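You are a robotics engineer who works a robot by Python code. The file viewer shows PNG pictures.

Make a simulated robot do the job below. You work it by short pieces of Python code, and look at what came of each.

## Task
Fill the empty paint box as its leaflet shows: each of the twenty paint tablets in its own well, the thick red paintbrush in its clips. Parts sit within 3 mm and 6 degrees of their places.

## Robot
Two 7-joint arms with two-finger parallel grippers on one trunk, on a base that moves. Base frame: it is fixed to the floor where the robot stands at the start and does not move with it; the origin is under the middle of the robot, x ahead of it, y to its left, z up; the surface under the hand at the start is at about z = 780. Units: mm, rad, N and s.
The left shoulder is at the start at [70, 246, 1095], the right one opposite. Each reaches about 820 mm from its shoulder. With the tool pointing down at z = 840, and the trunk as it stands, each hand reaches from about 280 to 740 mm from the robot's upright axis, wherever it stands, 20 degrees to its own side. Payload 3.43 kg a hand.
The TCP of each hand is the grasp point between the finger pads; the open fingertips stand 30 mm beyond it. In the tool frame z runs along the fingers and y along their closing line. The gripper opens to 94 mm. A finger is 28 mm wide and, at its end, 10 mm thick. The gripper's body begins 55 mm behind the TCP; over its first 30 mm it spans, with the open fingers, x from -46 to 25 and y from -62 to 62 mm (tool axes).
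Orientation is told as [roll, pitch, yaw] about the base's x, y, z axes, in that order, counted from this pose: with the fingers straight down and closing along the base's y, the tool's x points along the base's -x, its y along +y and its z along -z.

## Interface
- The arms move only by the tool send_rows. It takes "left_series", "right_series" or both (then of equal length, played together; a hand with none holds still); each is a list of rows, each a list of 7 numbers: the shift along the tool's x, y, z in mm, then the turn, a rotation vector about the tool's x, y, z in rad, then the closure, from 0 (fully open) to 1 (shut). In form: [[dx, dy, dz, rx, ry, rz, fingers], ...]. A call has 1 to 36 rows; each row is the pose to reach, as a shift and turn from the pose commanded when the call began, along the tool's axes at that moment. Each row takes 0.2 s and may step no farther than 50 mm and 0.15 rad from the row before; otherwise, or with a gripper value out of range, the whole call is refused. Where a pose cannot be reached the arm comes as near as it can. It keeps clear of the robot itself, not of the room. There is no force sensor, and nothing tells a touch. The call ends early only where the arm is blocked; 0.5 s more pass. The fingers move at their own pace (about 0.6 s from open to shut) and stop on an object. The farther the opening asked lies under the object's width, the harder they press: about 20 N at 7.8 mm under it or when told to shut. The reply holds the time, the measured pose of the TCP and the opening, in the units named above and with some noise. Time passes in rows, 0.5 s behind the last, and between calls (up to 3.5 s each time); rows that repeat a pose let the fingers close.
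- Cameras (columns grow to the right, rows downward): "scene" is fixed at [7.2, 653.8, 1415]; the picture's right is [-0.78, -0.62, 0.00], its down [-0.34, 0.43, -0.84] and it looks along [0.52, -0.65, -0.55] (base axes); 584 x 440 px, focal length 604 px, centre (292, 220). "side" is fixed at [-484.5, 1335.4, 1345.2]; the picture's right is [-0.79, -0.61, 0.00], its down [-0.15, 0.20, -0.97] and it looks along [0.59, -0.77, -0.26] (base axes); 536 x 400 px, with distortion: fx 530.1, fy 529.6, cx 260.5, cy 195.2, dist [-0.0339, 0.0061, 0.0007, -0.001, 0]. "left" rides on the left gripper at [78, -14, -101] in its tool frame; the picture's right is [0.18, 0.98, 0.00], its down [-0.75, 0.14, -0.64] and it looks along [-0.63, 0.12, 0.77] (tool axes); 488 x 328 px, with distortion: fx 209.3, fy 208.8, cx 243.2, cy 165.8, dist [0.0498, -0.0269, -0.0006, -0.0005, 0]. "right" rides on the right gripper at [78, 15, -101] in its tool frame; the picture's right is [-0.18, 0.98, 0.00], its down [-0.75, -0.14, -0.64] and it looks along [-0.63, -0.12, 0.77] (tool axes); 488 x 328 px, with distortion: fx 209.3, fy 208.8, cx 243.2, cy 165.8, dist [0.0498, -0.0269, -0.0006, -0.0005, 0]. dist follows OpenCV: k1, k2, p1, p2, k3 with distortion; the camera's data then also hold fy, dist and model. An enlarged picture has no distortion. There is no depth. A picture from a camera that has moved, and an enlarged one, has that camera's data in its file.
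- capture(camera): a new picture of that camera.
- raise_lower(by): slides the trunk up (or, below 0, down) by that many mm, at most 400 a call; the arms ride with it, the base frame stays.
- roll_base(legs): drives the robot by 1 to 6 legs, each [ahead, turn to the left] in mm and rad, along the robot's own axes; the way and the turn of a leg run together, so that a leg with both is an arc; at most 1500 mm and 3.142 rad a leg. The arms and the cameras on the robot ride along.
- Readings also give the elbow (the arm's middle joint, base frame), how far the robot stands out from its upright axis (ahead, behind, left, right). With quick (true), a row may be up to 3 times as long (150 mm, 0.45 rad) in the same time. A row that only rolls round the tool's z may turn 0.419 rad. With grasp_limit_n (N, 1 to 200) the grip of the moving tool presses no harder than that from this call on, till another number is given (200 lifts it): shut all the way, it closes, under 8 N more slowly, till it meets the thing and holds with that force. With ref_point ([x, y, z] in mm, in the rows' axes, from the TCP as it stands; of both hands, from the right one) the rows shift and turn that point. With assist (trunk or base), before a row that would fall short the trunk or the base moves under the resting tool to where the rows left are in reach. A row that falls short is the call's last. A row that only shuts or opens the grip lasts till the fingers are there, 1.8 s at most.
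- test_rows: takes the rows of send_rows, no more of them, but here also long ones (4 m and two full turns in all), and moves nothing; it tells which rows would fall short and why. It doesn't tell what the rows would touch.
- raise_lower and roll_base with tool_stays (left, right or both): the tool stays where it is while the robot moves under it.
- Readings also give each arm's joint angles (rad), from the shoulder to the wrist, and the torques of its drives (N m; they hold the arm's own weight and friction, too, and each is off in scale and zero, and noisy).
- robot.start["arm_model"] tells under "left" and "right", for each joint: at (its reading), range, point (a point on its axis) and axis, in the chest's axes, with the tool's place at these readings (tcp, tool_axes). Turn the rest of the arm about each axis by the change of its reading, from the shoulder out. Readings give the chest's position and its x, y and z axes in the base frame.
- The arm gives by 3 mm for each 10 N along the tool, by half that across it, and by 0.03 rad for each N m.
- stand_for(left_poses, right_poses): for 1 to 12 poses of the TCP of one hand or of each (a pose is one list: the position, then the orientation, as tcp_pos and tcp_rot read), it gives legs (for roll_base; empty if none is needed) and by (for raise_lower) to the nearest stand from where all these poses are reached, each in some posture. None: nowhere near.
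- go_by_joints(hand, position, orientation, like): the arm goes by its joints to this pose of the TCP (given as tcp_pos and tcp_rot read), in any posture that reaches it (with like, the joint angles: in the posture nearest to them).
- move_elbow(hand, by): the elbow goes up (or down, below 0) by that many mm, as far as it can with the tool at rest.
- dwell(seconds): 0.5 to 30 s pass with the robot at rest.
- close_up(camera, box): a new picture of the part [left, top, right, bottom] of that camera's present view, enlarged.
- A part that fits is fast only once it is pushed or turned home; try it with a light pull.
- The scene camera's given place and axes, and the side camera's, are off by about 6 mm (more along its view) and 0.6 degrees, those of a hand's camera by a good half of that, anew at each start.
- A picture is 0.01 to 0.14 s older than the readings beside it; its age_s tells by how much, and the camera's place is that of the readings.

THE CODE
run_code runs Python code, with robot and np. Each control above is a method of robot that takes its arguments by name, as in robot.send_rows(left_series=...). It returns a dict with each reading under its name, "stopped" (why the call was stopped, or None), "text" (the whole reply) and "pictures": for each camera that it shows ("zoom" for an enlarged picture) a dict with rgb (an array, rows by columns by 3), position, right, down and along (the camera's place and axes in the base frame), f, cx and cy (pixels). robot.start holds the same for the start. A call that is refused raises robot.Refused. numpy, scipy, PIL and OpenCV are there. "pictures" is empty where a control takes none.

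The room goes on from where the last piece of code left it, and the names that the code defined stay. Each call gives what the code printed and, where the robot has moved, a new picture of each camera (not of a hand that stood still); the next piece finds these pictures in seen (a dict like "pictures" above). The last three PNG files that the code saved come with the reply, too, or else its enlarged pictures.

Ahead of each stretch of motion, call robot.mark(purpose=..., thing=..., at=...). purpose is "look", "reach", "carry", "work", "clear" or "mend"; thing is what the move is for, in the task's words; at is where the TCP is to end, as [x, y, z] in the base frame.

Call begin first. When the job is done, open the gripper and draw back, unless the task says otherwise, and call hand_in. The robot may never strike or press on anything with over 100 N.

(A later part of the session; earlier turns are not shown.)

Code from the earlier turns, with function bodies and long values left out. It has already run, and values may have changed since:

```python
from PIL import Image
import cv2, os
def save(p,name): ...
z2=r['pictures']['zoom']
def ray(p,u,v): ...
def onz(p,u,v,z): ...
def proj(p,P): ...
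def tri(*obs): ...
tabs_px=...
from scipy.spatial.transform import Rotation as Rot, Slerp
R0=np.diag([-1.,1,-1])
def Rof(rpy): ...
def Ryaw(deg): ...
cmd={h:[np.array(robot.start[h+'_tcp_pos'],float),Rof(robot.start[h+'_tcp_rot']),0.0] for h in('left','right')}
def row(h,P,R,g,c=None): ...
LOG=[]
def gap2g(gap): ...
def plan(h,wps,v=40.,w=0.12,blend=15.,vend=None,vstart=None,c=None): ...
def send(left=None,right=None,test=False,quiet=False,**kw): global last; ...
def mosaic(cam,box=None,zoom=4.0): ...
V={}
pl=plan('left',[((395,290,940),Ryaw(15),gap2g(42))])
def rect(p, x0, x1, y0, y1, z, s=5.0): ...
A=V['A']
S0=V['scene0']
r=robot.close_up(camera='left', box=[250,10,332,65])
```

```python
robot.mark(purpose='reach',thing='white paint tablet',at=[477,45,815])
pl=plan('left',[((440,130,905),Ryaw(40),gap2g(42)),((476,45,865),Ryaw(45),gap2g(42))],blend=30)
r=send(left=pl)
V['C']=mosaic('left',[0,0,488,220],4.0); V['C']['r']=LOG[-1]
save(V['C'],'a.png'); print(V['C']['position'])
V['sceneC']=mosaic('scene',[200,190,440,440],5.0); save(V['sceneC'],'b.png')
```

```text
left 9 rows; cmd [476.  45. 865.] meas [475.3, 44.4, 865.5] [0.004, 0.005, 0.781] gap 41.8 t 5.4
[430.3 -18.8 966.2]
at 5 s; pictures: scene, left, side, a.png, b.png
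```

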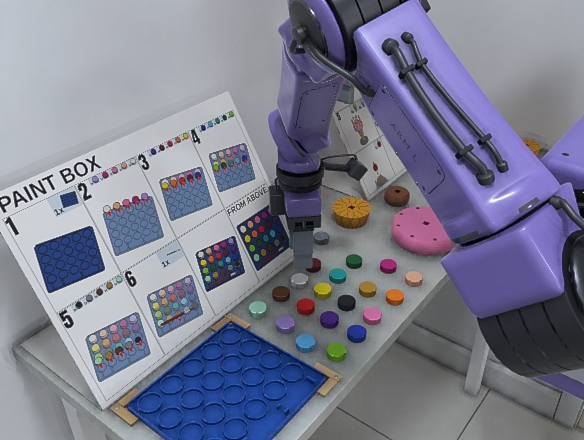

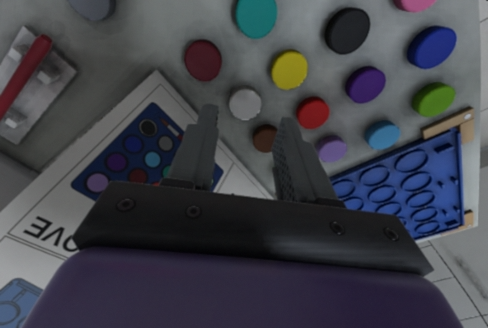

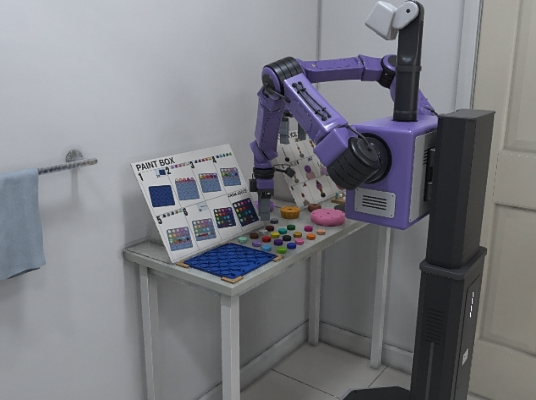

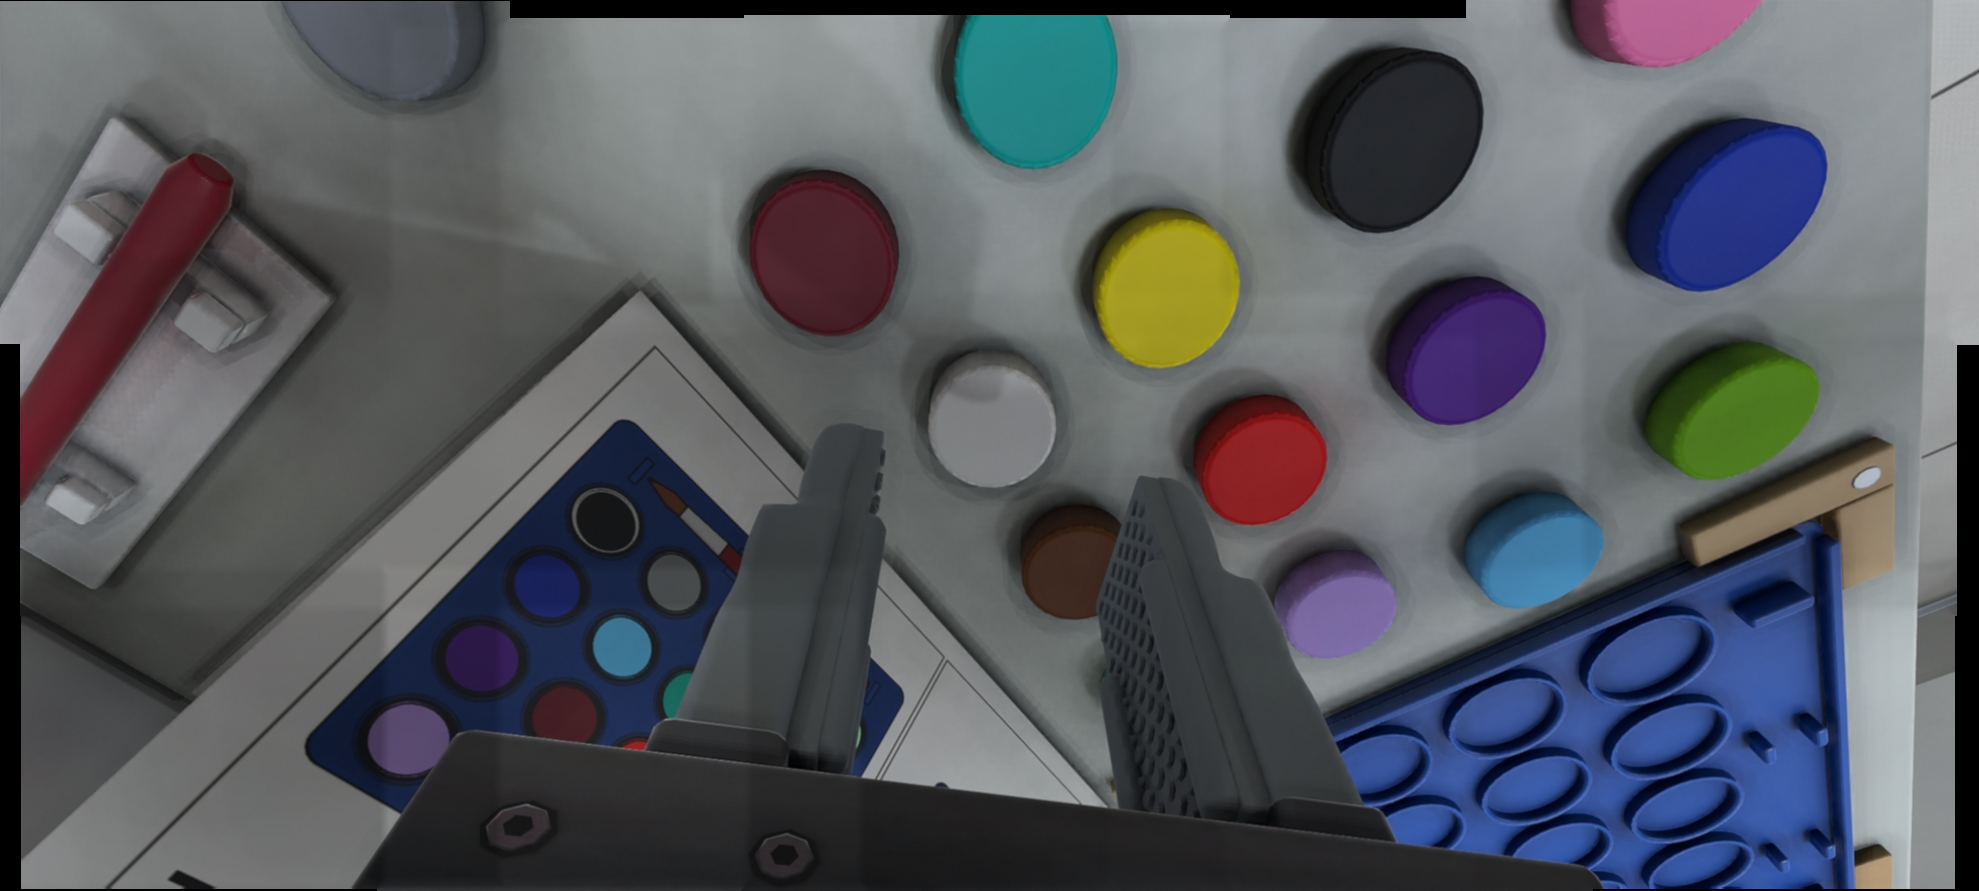

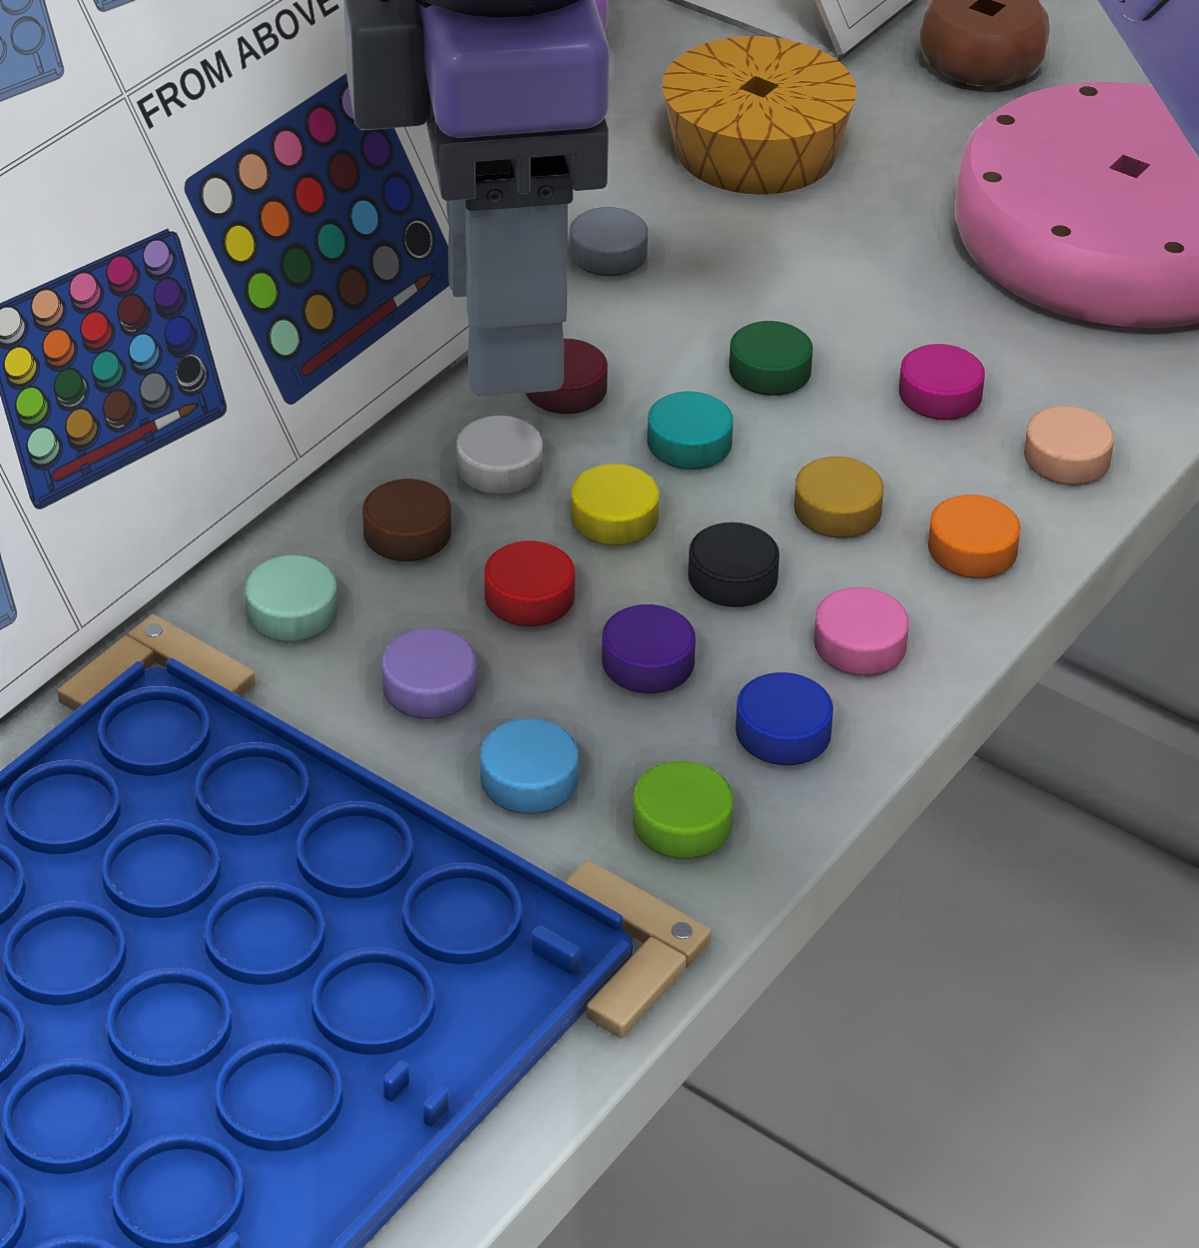

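```python
from scipy.optimize import least_squares
from scipy import ndimage as ndi
from scipy.spatial import ConvexHull
def adj(p,d):
    Rc=np.c_[p['right'],p['down'],p['along']]
    U,_,Wt=np.linalg.svd(Rc);Rc=U@Wt
    Rn=Rc@Rot.from_rotvec(np.array(d[3:6])*1e-3).as_matrix()
    q=dict(p);q['position']=np.array(p['position'])+Rc@np.array(d[:3]);q['right'],q['down'],q['along']=Rn.T
    return q
LAY=[['white','peach','pink','magenta','lavender'],['yellow','orange','red','maroon','purple'],['lime','dkgreen','teal','ltblue','dkblue'],['mint','ochre','brown','grey','black']]
TN=[n for r_ in LAY for n in r_]
pts={
'scene0':{'grey':(1107,231),'maroon':(1065,366),'dkgreen':(1270,347),'magenta':(1441,371),'peach':(1568,435),'teal':(1189,420),'white':(999,444),'yellow':(1114,493),'ochre':(1338,486),'orange':(1474,525),'brown':(906,508),'red':(1029,572),'black':(1232,553),'pink':(1360,620),'mint':(790,587),'lavender':(928,661),'purple':(1147,637),'dkblue':(1283,707),'ltblue':(1028,753),'lime':(1182,797),
 (0,0):(251,1058),(0,4):(653,726),(3,3):(872,996),(3,1):(677,1187),(3,4):(961,908),(1,2):(563,948),'sFR':(653,630),'sFL':(83,1084),'sNR':(1181,931)},
'A':{'mint':(394,361),'lavender':(396,175),'brown':(196,266),'red':(174,73),(0,0):(1051,602),(0,4):(631,437),(3,3):(870,111),(3,1):(1125,251),(3,0):(1238,313),(2,2):(946,318),'sFR':(520,474),'sFL':(1084,685),'sNL':(1446,189)},
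'C':{'maroon':(823,257),'white':(992,427),'yellow':(1168,295),'red':(1264,469),'black':(1402,143),'purple':(1474,357),'dkblue':(1737,208),'lime':(1743,418),'ltblue':(1540,559),'lavender':(1339,613),(3,4):(1650,659),(2,4):(1506,716),(3,3):(1670,740),'sNR':(1867,478)},
'left0':{'mint':(522,92),'brown':(383,46),(0,4):(700,111),(0,0):(1068,189),(1,0):(1092,81),(0,2):(889,152),'sFR':(627,178),'sFL':(1120,277)},
'right0':{'grey':(291,293),'maroon':(461,172),'white':(582,125),'brown':(696,111),'mint':(828,99),'dkgreen':(328,55),'sFR':(900,149),(0,4):(1019,48)}}
class Par:
    def __init__(s): s.v={};s.mu={};s.sig={}
    def add(s,k,v,sig=None,mu=None):
        s.v[k]=np.atleast_1d(np.array(v,float)); s.mu[k]=s.v[k].copy() if mu is None else np.atleast_1d(np.array(mu,float)); s.sig[k]=np.broadcast_to(np.array(1e3 if sig is None else sig,float),s.v[k].shape).copy()
    def solve(s,fun,keys=None,loss='linear',nfev=15):
        keys=keys or list(s.v); sz=np.cumsum([0]+[len(s.v[k]) for k in keys])
        mu=np.concatenate([s.mu[k] for k in keys]);sg=np.concatenate([s.sig[k] for k in keys])
        def un(x):
            d=dict(s.v); d.update({k:x[sz[i]:sz[i+1]] for i,k in enumerate(keys)}); return d
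        o=least_squares(lambda x:np.r_[fun(un(x)),(x-mu)/sg],np.concatenate([s.v[k] for k in keys]),max_nfev=nfev,x_scale='jac',diff_step=None)
        s.v=un(o.x); C=np.linalg.inv(o.jac.T@o.jac); s.sd={k:np.sqrt(np.diag(C))[sz[i]:sz[i+1]] for i,k in enumerate(keys)}
        return o
Q=Par()
Q.add('mL',np.zeros(6),[3]*3+[5]*3);Q.add('mR',np.zeros(6),[3]*3+[5]*3);Q.add('mS',np.zeros(6),[6,6,10]+[10]*3)
for k in('A','C','left0'): Q.add('v'+k,np.zeros(6),[0.6]*3+[2]*3)
for n in TN: Q.add(n,onz(z2,*tabs_px[n],792)[:2])
Q.add('ztop',792);Q.add('box',[421,281,0]);Q.add('pitch',[38.4,38.4]);Q.add('zrim',788)
for k,v in {'sFR':(505,176),'sFL':(505,390),'sNR':(318,176),'sNL':(318,390)}.items(): Q.add(k,v)
Q.add('zs',788)
def cam(d,k):
    if k.startswith('scene'): return adj(V[k],d['mS'])
    m=d['mR'] if k.startswith('right') else d['mL']
    return adj(V[k],m+d.get('v'+k,0))
def wellxy(d,r_,c_):
    x0,y0,t=d['box'];t=t*1e-3;a=(1.5-r_)*d['pitch'][0];b=(2-c_)*d['pitch'][1]
    return np.array([x0+a*np.cos(t)-b*np.sin(t),y0+a*np.sin(t)+b*np.cos(t)])
def P3(d,n):
    if isinstance(n,tuple): return np.r_[wellxy(d,*n),d['zrim']]
    return np.r_[d[n],d['ztop'] if n in TN else d['zs']]
def fpts(d):
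    out=[]
    for k,o in pts.items():
        out.append(((proj(cam(d,k),[P3(d,n) for n in o])-np.array(list(o.values())))/1.2).ravel())
    return np.concatenate(out)
o=Q.solve(fpts,nfev=40); print(np.sqrt(np.mean(fpts(Q.v)**2)))
for k in Q.v: print(k,Q.v[k],Q.sd[k])
```

```text
0.5359164729250467
mL [-0.61  1.87 -0.98  1.67 -0.56  4.18] [1.71 2.08 1.9  2.81 2.53 2.53]
mR [-0.73 -2.16  0.94  0.3  -0.8  -7.89] [1.99 2.11 2.23 4.31 3.56 3.33]
mS [ 1.9  -0.61 -0.49 -5.98  1.11 11.8 ] [3.02 2.8  3.46 1.92 2.8  2.48]
vA [ 0.19  0.45 -0.31 -0.19 -0.02 -0.13] [0.51 0.5  0.48 1.64 1.58 1.44]
vC [-0.12 -0.17  0.17 -0.09  0.45  0.5 ] [0.57 0.56 0.55 1.88 1.75 1.59]
vleft0 [-0.1  -0.2   0.11  0.55 -0.52  0.29] [0.55 0.55 0.54 1.71 1.6  1.54]
white [472.84  45.94] [1.6  1.49]
peach [328.01 -70.95] [2.05 2.  ]
pink [335.03  45.77] [1.93 1.77]
magenta [378.27 -75.28] [1.95 1.93]
lavender [427.71 139.12] [1.66 1.49]
yellow [428.53  43.28] [1.7  1.55]
orange [329.77 -13.31] [1.99 1.87]
red [427.52  89.67] [1.67 1.51]
maroon [480.46  -1.15] [1.62 1.53]
purple [381.52  91.11] [1.78 1.59]
lime [336.24 138.74] [1.87 1.66]
dkgreen [431.51 -51.89] [1.76 1.7 ]
teal [430.62  -2.24] [1.79 1.71]
ltblue [381.06 151.59] [1.76 1.58]
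dkblue [333.25  90.8 ] [1.91 1.67]
mint [481.44 139.57] [1.58 1.44]
ochre [373.78  -3.47] [1.89 1.78]
brown [476.12  89.51] [1.59 1.47]
grey [515.15 -73.69] [1.69 1.71]
black [382.15  44.06] [1.81 1.61]
ztop [790.31] [2.48]
box [419.4  283.2    1.52] [1.68 1.54 3.04]
pitch [38.21 38.11] [0.16 0.14]
zrim [786.79] [2.51]
sFR [505.93 176.1 ] [1.55 1.43]
sFL [506.13 391.07] [1.7  1.61]
sNR [310.94 176.33] [1.93 1.7 ]
sNL [311.98 390.73] [1.98 1.92]
zs [785.79] [2.51]
at 5 s; pictures: none, as the robot has not moved
```

```python
def crop(p,box,k=3):
    x0,y0,x1,y1=box
    q=dict(p);q['rgb']=cv2.resize(np.asarray(p['rgb'])[y0:y1,x0:x1],None,fx=k,fy=k,interpolation=cv2.INTER_CUBIC)
    q['f']=p['f']*k;q['cx']=(p['cx']-x0+0.5)*k-0.5;q['cy']=(p['cy']-y0+0.5)*k-0.5
    return q
def gam(im,g=0.7): return (255*(np.asarray(im)/255.)**g).astype(np.uint8)
a=crop(V['A'],[760,400,1280,680],3); Image.fromarray(gam(a['rgb'])).save('a.png')
b=np.hstack([crop(V['left0'],[580,380,780,660],3)['rgb'],crop(V['left0'],[1200,470,1450,750],3)['rgb']]); Image.fromarray(gam(b)).save('b.png')
c=crop(V['scene0'],[860,820,1220,1130],4); save(c,'c.png')
```

```text
at 5 s; pictures: a.png, b.png, c.png
```

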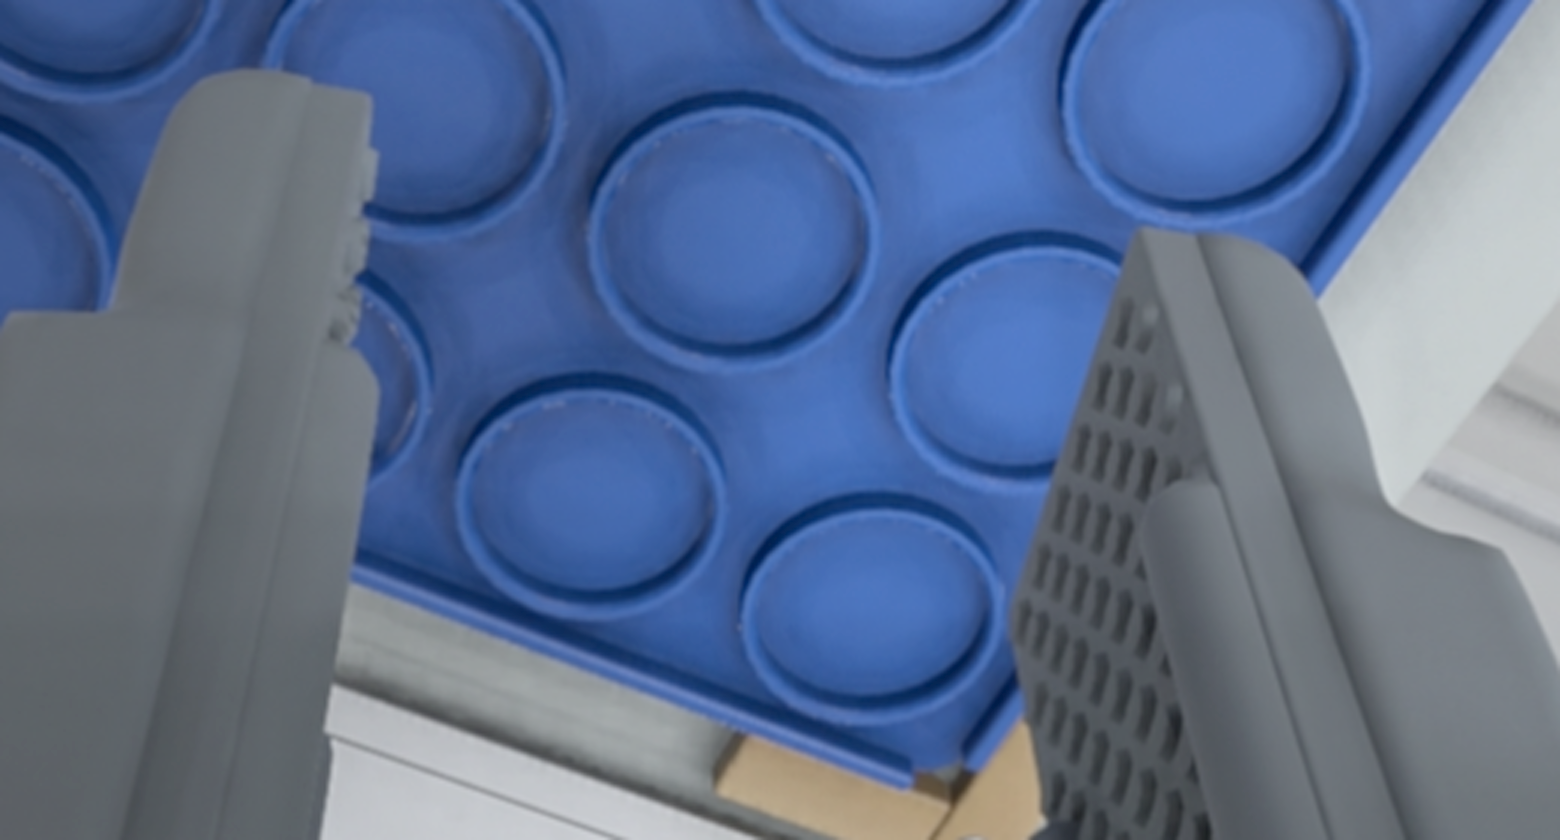

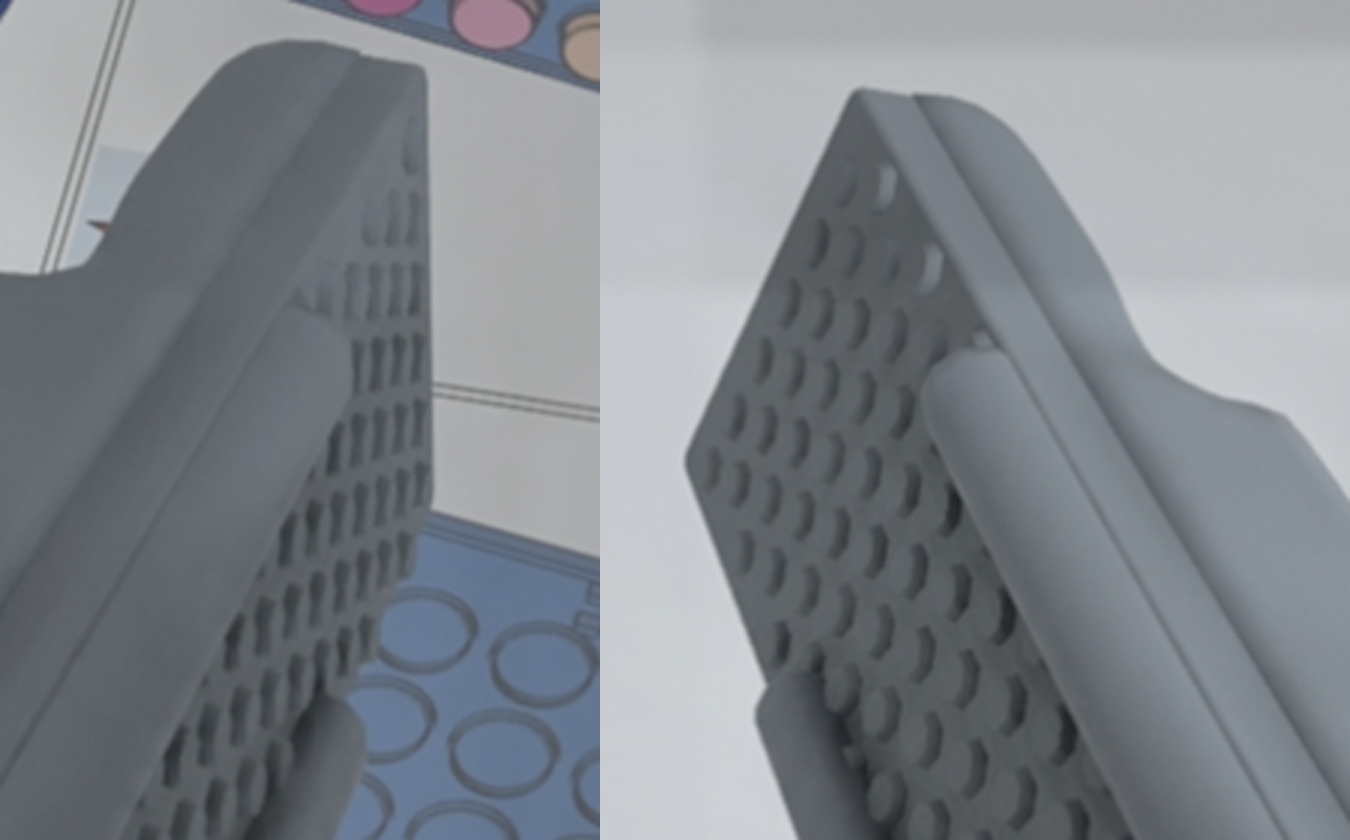

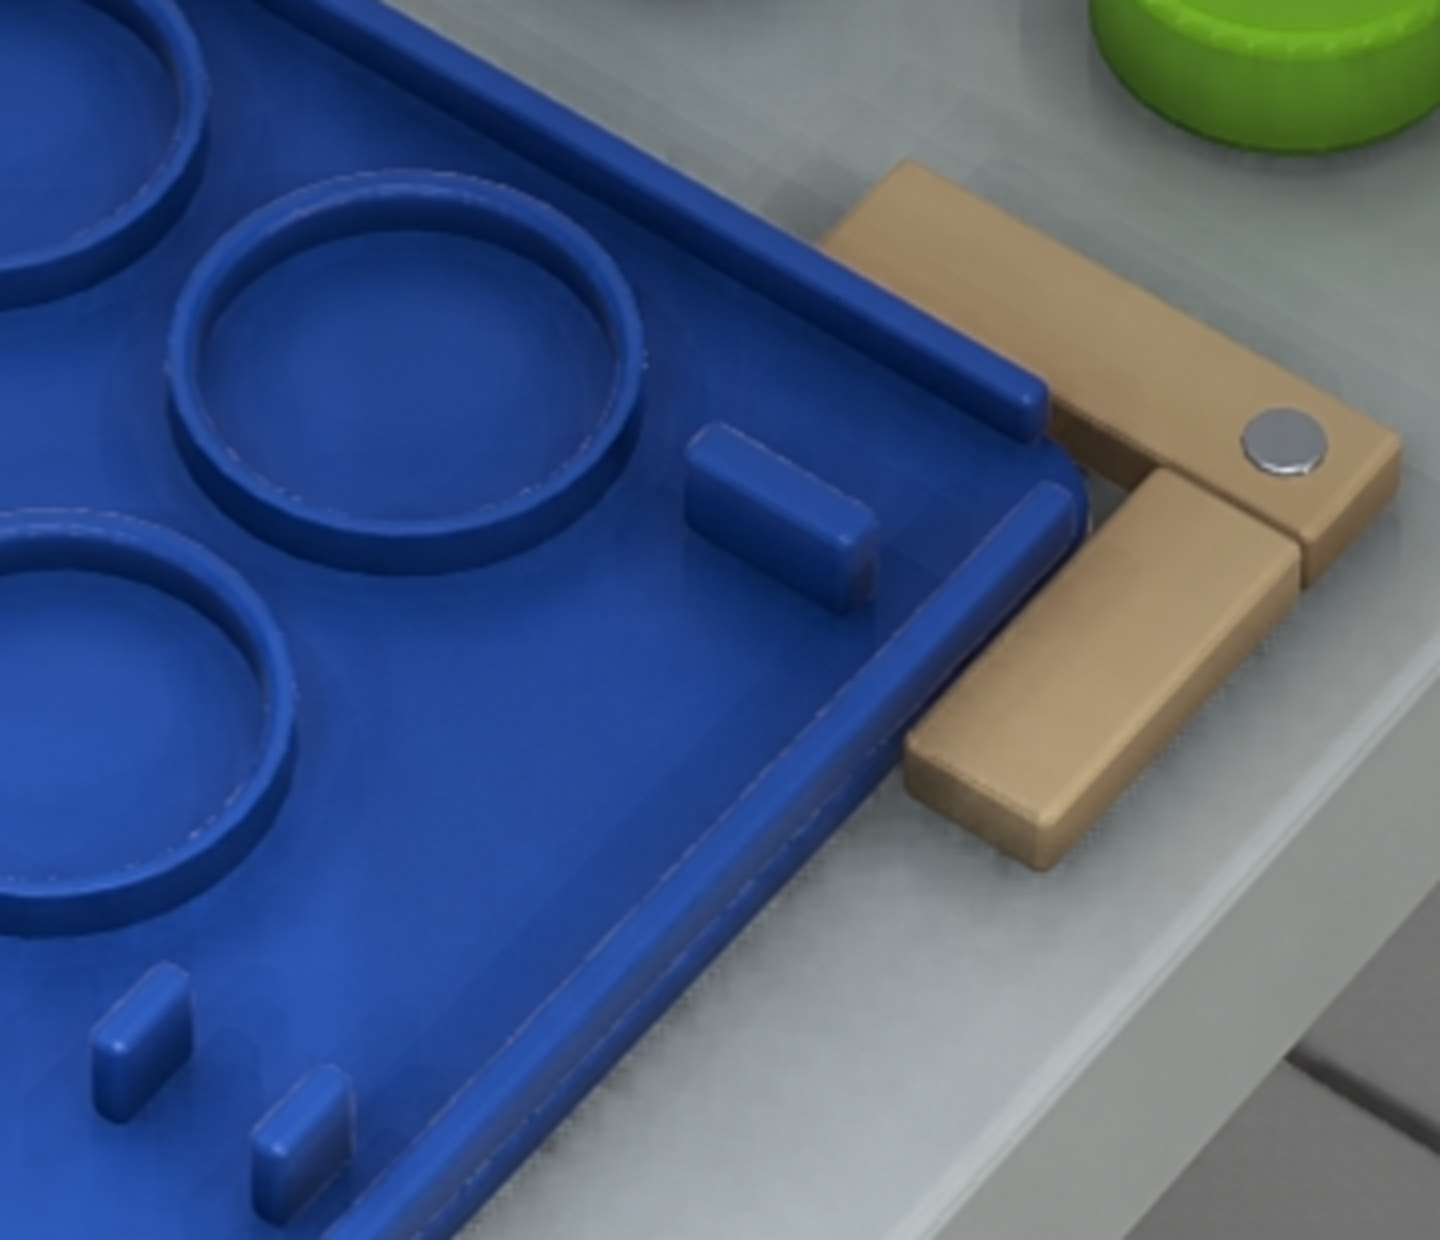

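```python
def mount(az,pos):
    a=np.radians(az);t=np.radians(40)
    rt=np.array([np.sin(a),np.cos(a),0]);al=np.array([-np.sin(t)*np.cos(a),np.sin(t)*np.sin(a),np.cos(t)])
    return np.c_[rt,np.cross(al,rt),al],np.array(pos,float)
MT={'left':mount(10.6,(77.6,-14.4,-101)),'right':mount(-10.7,(77.6,14.6,-101))}
def toolpose(p,h='left'):
    Rc=np.c_[p['right'],p['down'],p['along']];U,_,Wt=np.linalg.svd(Rc);Rt=U@Wt@MT[h][0].T
    return np.array(p['position'])-Rt@MT[h][1],Rt
def rpy(R): return Rot.from_matrix(R@R0).as_euler('xyz')
for k in('left0','A','C'):
    P,R=toolpose(V[k]);print(k,P,rpy(R)*1000)
P,R=toolpose(V['right0'],'right');print(P,rpy(R)*1000)
def toolcam(d,k,h='left'):
    q=dict(V[k]);q['position']=MT[h][1];q['right'],q['down'],q['along']=MT[h][0].T
    return adj(q,d['mL' if h=='left' else 'mR'])
fobs=[('A',41.8,-1,1,(883.7,431.0)),('A',41.8,1,1,(1139.7,475.7)),('A',41.8,1,-1,(1096.3,610.7)),('left0',94,-1,1,(722.0,401.7)),('left0',94,-1,-1,(724.3,546.3)),('left0',94,1,1,(1284.7,498.7)),('left0',94,1,-1,(1227.7,623.7))]
Q.add('fw',13,2);Q.add('fg',0.5,1.5);Q.add('fz',30,0.3)
def ffing(d):
    return np.concatenate([(proj(toolcam(d,k),[sx*d['fw'][0],sy*(g/2+d['fg'][0]),d['fz'][0]])[0]-uv)/0.7 for k,g,sy,sx,uv in fobs])
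o=Q.solve(lambda d:np.r_[fpts(d),ffing(d)],nfev=40); print(np.sqrt(np.mean(fpts(Q.v)**2)),ffing(Q.v))
for k in ['mL','mS','vA','vC','vleft0','fw','fg','fz','white','ztop','box','pitch','zrim']: print(k,Q.v[k],Q.sd[k])
```

```text
left0 [ 489.1  325.9 1088.8] [-0.13  0.03  0.14]
A [394.7  292.52 938.6 ] [  1.36  -2.26 265.04]
C [474.81  45.85 864.86] [  0.16   4.41 783.08]
[ 474.72 -117.06 1089.12] [ 0.64 -0.43 -1.66]
0.5380908633442487 [-0.58 -0.09  0.47 -0.16  0.14 -5.81  0.36 -0.25 -0.15  2.74  0.63  1.01 -1.06  2.49]
mL [-2.97  2.86  1.25  2.6   1.34  2.06] [0.33 0.44 0.57 2.6  2.01 1.1 ]
mS [ 1.65 -0.97  4.67 -5.95 -0.83 10.37] [2.26 1.97 2.14 1.92 2.31 1.99]
vA [ 0.2   0.42 -0.41 -0.24 -0.12  0.16] [0.51 0.48 0.47 1.63 1.56 1.37]
vC [-0.2  -0.2  -0.1  -0.07  0.49  0.86] [0.53 0.54 0.52 1.81 1.67 1.55]
vleft0 [ 0.11 -0.28  0.28  0.4   0.39  1.1 ] [0.54 0.54 0.52 1.61 1.54 1.47]
fw [13.91] [0.08]
fg [1.08] [0.14]
fz [29.97] [0.3]
white [475.48  45.91] [0.64 0.59]
ztop [790.15] [0.98]
box [421.7  282.11   4.06] [0.61 0.61 1.99]
pitch [38.06 37.98] [0.13 0.12]
zrim [786.59] [1.02]
at 5 s; pictures: none, as the robot has not moved
```

```python
fobs=[f for i,f in enumerate(fobs) if i!=2]
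Q.add('rt',14,1);Q.add('ht',10,2);Q.add('ri',14.4,1);Q.add('ro',16,1);Q.add('zfl',783,3)
BEV=1.0
def lab(p):
    if 'lab' not in p: p['lab']=cv2.GaussianBlur(cv2.cvtColor(np.asarray(p['rgb']).astype(np.float32)/255,cv2.COLOR_RGB2Lab),(0,0),0.8)
    return p['lab']
def prof(p,uv,n,w):
    t=np.arange(-w,w+.01,0.5);X=uv[:,None,:]+t[None,:,None]*n[:,None,:]
    L=lab(p)
    return t,cv2.remap(L,X[...,0].astype(np.float32),X[...,1].astype(np.float32),cv2.INTER_LINEAR)
def peak(t,G):
    i=np.argmax(G[:,1:-1],1)+1;r=np.arange(len(G));a,b,c=G[r,i-1],G[r,i],G[r,i+1]
    return t[i]+0.25*np.clip((a-c)/np.minimum(a-2*b+c,-1e-9),-2,2),b,(i>1)&(i<G.shape[1]-2)
def fmask(k,gap,h='left'):
    # mask of gripper in a hand view
    p=V[k];q=toolcam(Q.v,k,h);m=np.zeros(p['rgb'].shape[:2],np.uint8)
    import itertools
    B=[((-14.5,14.5),(s*(gap/2-0.3),s*(gap/2+11)),(5,30.5)) for s in(-1,1)]+[((-15.5,15.5),(s*(gap/2-1.5),s*(gap/2+17)),(-60,8)) for s in(-1,1)]+[((-25,26),(-64,64),(-62,-50))]
    for b in B:
        uv=proj(q,list(itertools.product(*b)));cv2.fillConvexPoly(m,cv2.convexHull(uv.astype(np.int32)),1)
    m|=(np.asarray(p['rgb']).sum(2)==0).astype(np.uint8)
    m=cv2.dilate(m,np.ones((17,17),np.uint8));m[:6]=1;m[-6:]=1;m[:,:6]=1;m[:,-6:]=1
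    return m
def okpts(p,uv):
    H,W=p['rgb'].shape[:2];ok=(uv[:,0]>8)&(uv[:,0]<W-9)&(uv[:,1]>8)&(uv[:,1]<H-9)
    if 'mask' in p: ok[ok]=p['mask'][uv[ok,1].astype(int),uv[ok,0].astype(int)]==0
    return ok
def tabpts(c,ztop,rt,ht,A,K):
    # A azimuth, K polar angle on the rounded edge (+ top, - bottom)
    r=rt-BEV+BEV*np.cos(K);z=np.where(K>=0,ztop-BEV,ztop-ht+BEV)+BEV*np.sin(K)
    return np.c_[c[0]+r*np.cos(A),c[1]+r*np.sin(A),z]
def tabsil(q,c,ztop,rt,ht,n=72):
    A=np.arange(n)*2*np.pi/n
    v=np.r_[c,ztop-ht/2]-q['position'];e=np.c_[np.cos(A),np.sin(A)]
    P=np.c_[c[0]+rt*e[:,0],c[1]+rt*e[:,1],np.full(n,ztop-ht/2)]-q['position']
    K=np.arctan2((e*P[:,:2]).sum(1),-P[:,2])
    N3=np.c_[np.cos(K)[:,None]*e,np.sin(K)]
    X=tabpts(c,ztop,rt,ht,A,K);uv=proj(q,X)
    tg=proj(q,X+0.1*np.c_[-e[:,1],e[:,0],np.zeros(n)])-uv;nn=np.c_[tg[:,1],-tg[:,0]];nn/=np.linalg.norm(nn,axis=1)[:,None]
    nn*=np.sign(((proj(q,X+0.1*N3)-uv)*nn).sum(1))[:,None]
    return A,K,uv,nn
def tab_edges(k,n,d,w=5,q=None,geo=None):
    q=q or cam(d,k);p=V[k];geo=geo or (d[n],d['ztop'][0],d['rt'][0],d['ht'][0])
    if (np.r_[geo[0],geo[1]]-q['position'])@q['along']<30: return None
    A,K,uv,nn=tabsil(q,*geo);ok=okpts(p,uv)
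    if ok.sum()<15: return None
    A,K,uv,nn=A[ok],K[ok],uv[ok],nn[ok]
    t,Pf=prof(p,uv,nn,w);g=np.gradient(Pf,axis=1)
    wl=1.0 if n in('white','grey','black') else 0.25
    G=np.sqrt((wl*g[...,0])**2+g[...,1]**2+g[...,2]**2);s,b,ok=peak(t,G);ok&=b>0.5
    return dict(k=k,n=n,A=A[ok],K=K[ok],x=(uv+s[:,None]*nn)[ok],nn=nn[ok])
def well_edges(k,rc,d,w=3,q=None):
    q=q or cam(d,k);p=V[k];c=wellxy(d,*rc);out=[]
    if (np.r_[c,786]-q['position'])@q['along']<30: return out
    A=np.arange(60)*2*np.pi/60;e=np.c_[np.cos(A),np.sin(A)]
    for kind,rk,zk,side,sg in(('ob','ro','zfl',-1,1),('ib','ri','zfl',1,-1),('ot','ro','zrim',1,-1),('it','ri','zrim',-1,1)):
        X=np.c_[c+d[rk]*e,np.full(60,d[zk][0])];P=X-q['position'];K=np.arctan2((e*P[:,:2]).sum(1),-P[:,2])
        if zk=='zrim': X=rimpts(c,d,kind,A,K)
        uv=proj(q,X);tg=proj(q,X+0.1*np.c_[-e[:,1],e[:,0],np.zeros(60)])-uv;nn=np.c_[tg[:,1],-tg[:,0]];nn/=np.linalg.norm(nn,axis=1)[:,None]
        nn*=np.sign(((proj(q,X+0.1*np.c_[e,np.zeros(60)])-uv)*nn).sum(1))[:,None]
        ok=okpts(p,uv)&(K*side>0.25)
        if ok.sum()<5: continue
        t,Pf=prof(p,uv[ok],nn[ok],w);G=sg*np.gradient(Pf[...,0],axis=1);s,b,o2=peak(t,G);o2&=b>0.25
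        out.append(dict(k=k,n=rc,kind=kind,A=A[ok][o2],K=K[ok][o2],x=(uv[ok]+s[:,None]*nn[ok])[o2],nn=nn[ok][o2]))
    return out
def rimpts(c,d,kind,A,K,bv=0.6):
    e=np.c_[np.cos(A),np.sin(A)];Ka=np.abs(K)
    if kind=='ot': r=d['ro'][0]-bv+bv*np.cos(Ka);z=d['zrim'][0]-bv+bv*np.sin(Ka)
    elif kind=='it': r=d['ri'][0]+bv-bv*np.cos(Ka);z=d['zrim'][0]-bv+bv*np.sin(Ka)
    else: r=np.full(len(A),d['ro' if kind=='ob' else 'ri'][0]);z=np.full(len(A),d['zfl'][0])
    return np.c_[c+r[:,None]*e,z]
def eres(d,E):
    cams={};out=[]
    for e in E:
        if e['k'] not in cams: cams[e['k']]=cam(d,e['k'])
        X=rimpts(wellxy(d,*e['n']),d,e['kind'],e['A'],e['K']) if 'kind' in e else tabpts(d[e['n']],d['ztop'][0],d['rt'][0],d['ht'][0],e['A'],e['K'])
        out.append(((proj(cams[e['k']],X)-e['x'])*e['nn']).sum(1))
    return np.concatenate(out)
def rob(r,c=0.7): return np.sign(r)*c*np.sqrt(np.log1p((r/c)**2))
for k,g in(('A',41.8),('C',41.8),('left0',94)): V[k]['mask']=fmask(k,g)
V['right0']['mask']=fmask('right0',94,'right')
VIEWS=['scene0','A','C','left0','right0']
def collect(w,views,tabs=TN,wells=None):
    E=[]
    for k in views:
        for n in tabs:
            e=tab_edges(k,n,Q.v,w)
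            if e and len(e['A']): E.append(e)
        for rc in wells or [(a,b) for a in range(4) for b in range(5)]:
            E+=[e for e in well_edges(k,rc,Q.v,min(w,3)) if len(e['A'])]
    return E
for w in(5,3,2.5):
    E=collect(w,VIEWS)
    o=Q.solve(lambda d:np.r_[rob(eres(d,E))/1.5,fpts(d)*0.3,ffing(d)],nfev=8)
    r_=eres(Q.v,E);print(len(r_),np.median(np.abs(r_)))
for k in ['mL','mS','mR','vA','vC','vleft0','fw','fg','fz','white','ztop','rt','ht','box','pitch','zrim','zfl','ri','ro']: print(k,Q.v[k],Q.sd[k])
```

```text
5349 0.22572283271216806
6466 0.2616731633218815
6510 0.26234737083260024
mL [-3.3   2.78  1.33  0.93  2.99  3.61] [0.23 0.3  0.59 1.39 1.41 0.96]
mS [ 1.05 -0.59  7.62 -5.85 -0.98 11.3 ] [1.15 0.72 1.66 0.41 1.29 0.96]
mR [ 0.17 -2.05  4.73  0.55  1.22 -3.55] [0.91 1.38 1.1  3.37 1.78 1.45]
vA [ 0.13  0.65 -0.68  1.18 -0.09  0.47] [0.43 0.44 0.42 1.41 1.26 1.11]
vC [-0.23 -0.36  0.35 -1.65  0.87  1.12] [0.51 0.5  0.42 1.45 1.22 1.14]
vleft0 [ 0.1  -0.32  0.06  0.68 -0.15  0.39] [0.49 0.53 0.52 1.52 1.29 1.23]
fw [13.71] [0.08]
fg [1.05] [0.15]
fz [29.96] [0.3]
white [475.92  46.61] [0.52 0.52]
ztop [791.7] [0.82]
rt [13.9] [0.03]
ht [11.11] [0.06]
box [422.25 282.6    2.25] [0.5  0.47 1.47]
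pitch [37.94 37.91] [0.09 0.08]
zrim [788.39] [0.83]
zfl [783.77] [0.83]
ri [14.59] [0.05]
ro [16.15] [0.05]
at 5 s; pictures: none, as the robot has not moved
```

```python
def draw(p,polys,k=1,col=(255,255,0),im=None):
    im=np.ascontiguousarray(np.asarray(p['rgb']).copy()) if im is None else im
    for X in polys:
        uv=proj(p,X)
        for u in uv: 
            if np.all(np.abs(u)<1e4): cv2.circle(im,(int(round(u[0]*16)),int(round(u[1]*16))),16,col,-1,cv2.LINE_AA,4)
    return im
def circ(c,r,z,n=48):
    A=np.arange(n)*2*np.pi/n;return np.c_[c[0]+r*np.cos(A),c[1]+r*np.sin(A),np.full(n,z)]
def seg(a,b,n=30): return np.linspace(np.array(a,float),np.array(b,float),n)
d=Q.v
def boxpt(a,b,z):
    x0,y0,t=Q.v['box'];t*=1e-3
    return np.array([x0+a*np.cos(t)-b*np.sin(t),y0+a*np.sin(t)+b*np.cos(t),z])
cS,cA,cC=cam(d,'scene0'),cam(d,'A'),cam(d,'C')
polys=[]
for rc in[(3,4),(3,3),(2,4),(3,0),(3,1),(2,0)]:
    c=wellxy(d,*rc);polys+=[circ(c,d['ri'][0],d['zrim'][0]),circ(c,d['ro'][0],d['zrim'][0])]
a=crop(cS,[860,820,1220,1130],4);Image.fromarray(draw(a,polys)).save('a.png')
b=crop(cA,[900,20,1500,400],3);Image.fromarray(draw(b,polys,im=gam(b['rgb']))).save('b.png')
c=crop(cC,[1560,470,1900,890],3);Image.fromarray(draw(c,polys,im=gam(c['rgb']))).save('c.png')
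ca,cb,cc=a,b,c
```

```text
at 5 s; pictures: a.png, b.png, c.png
```

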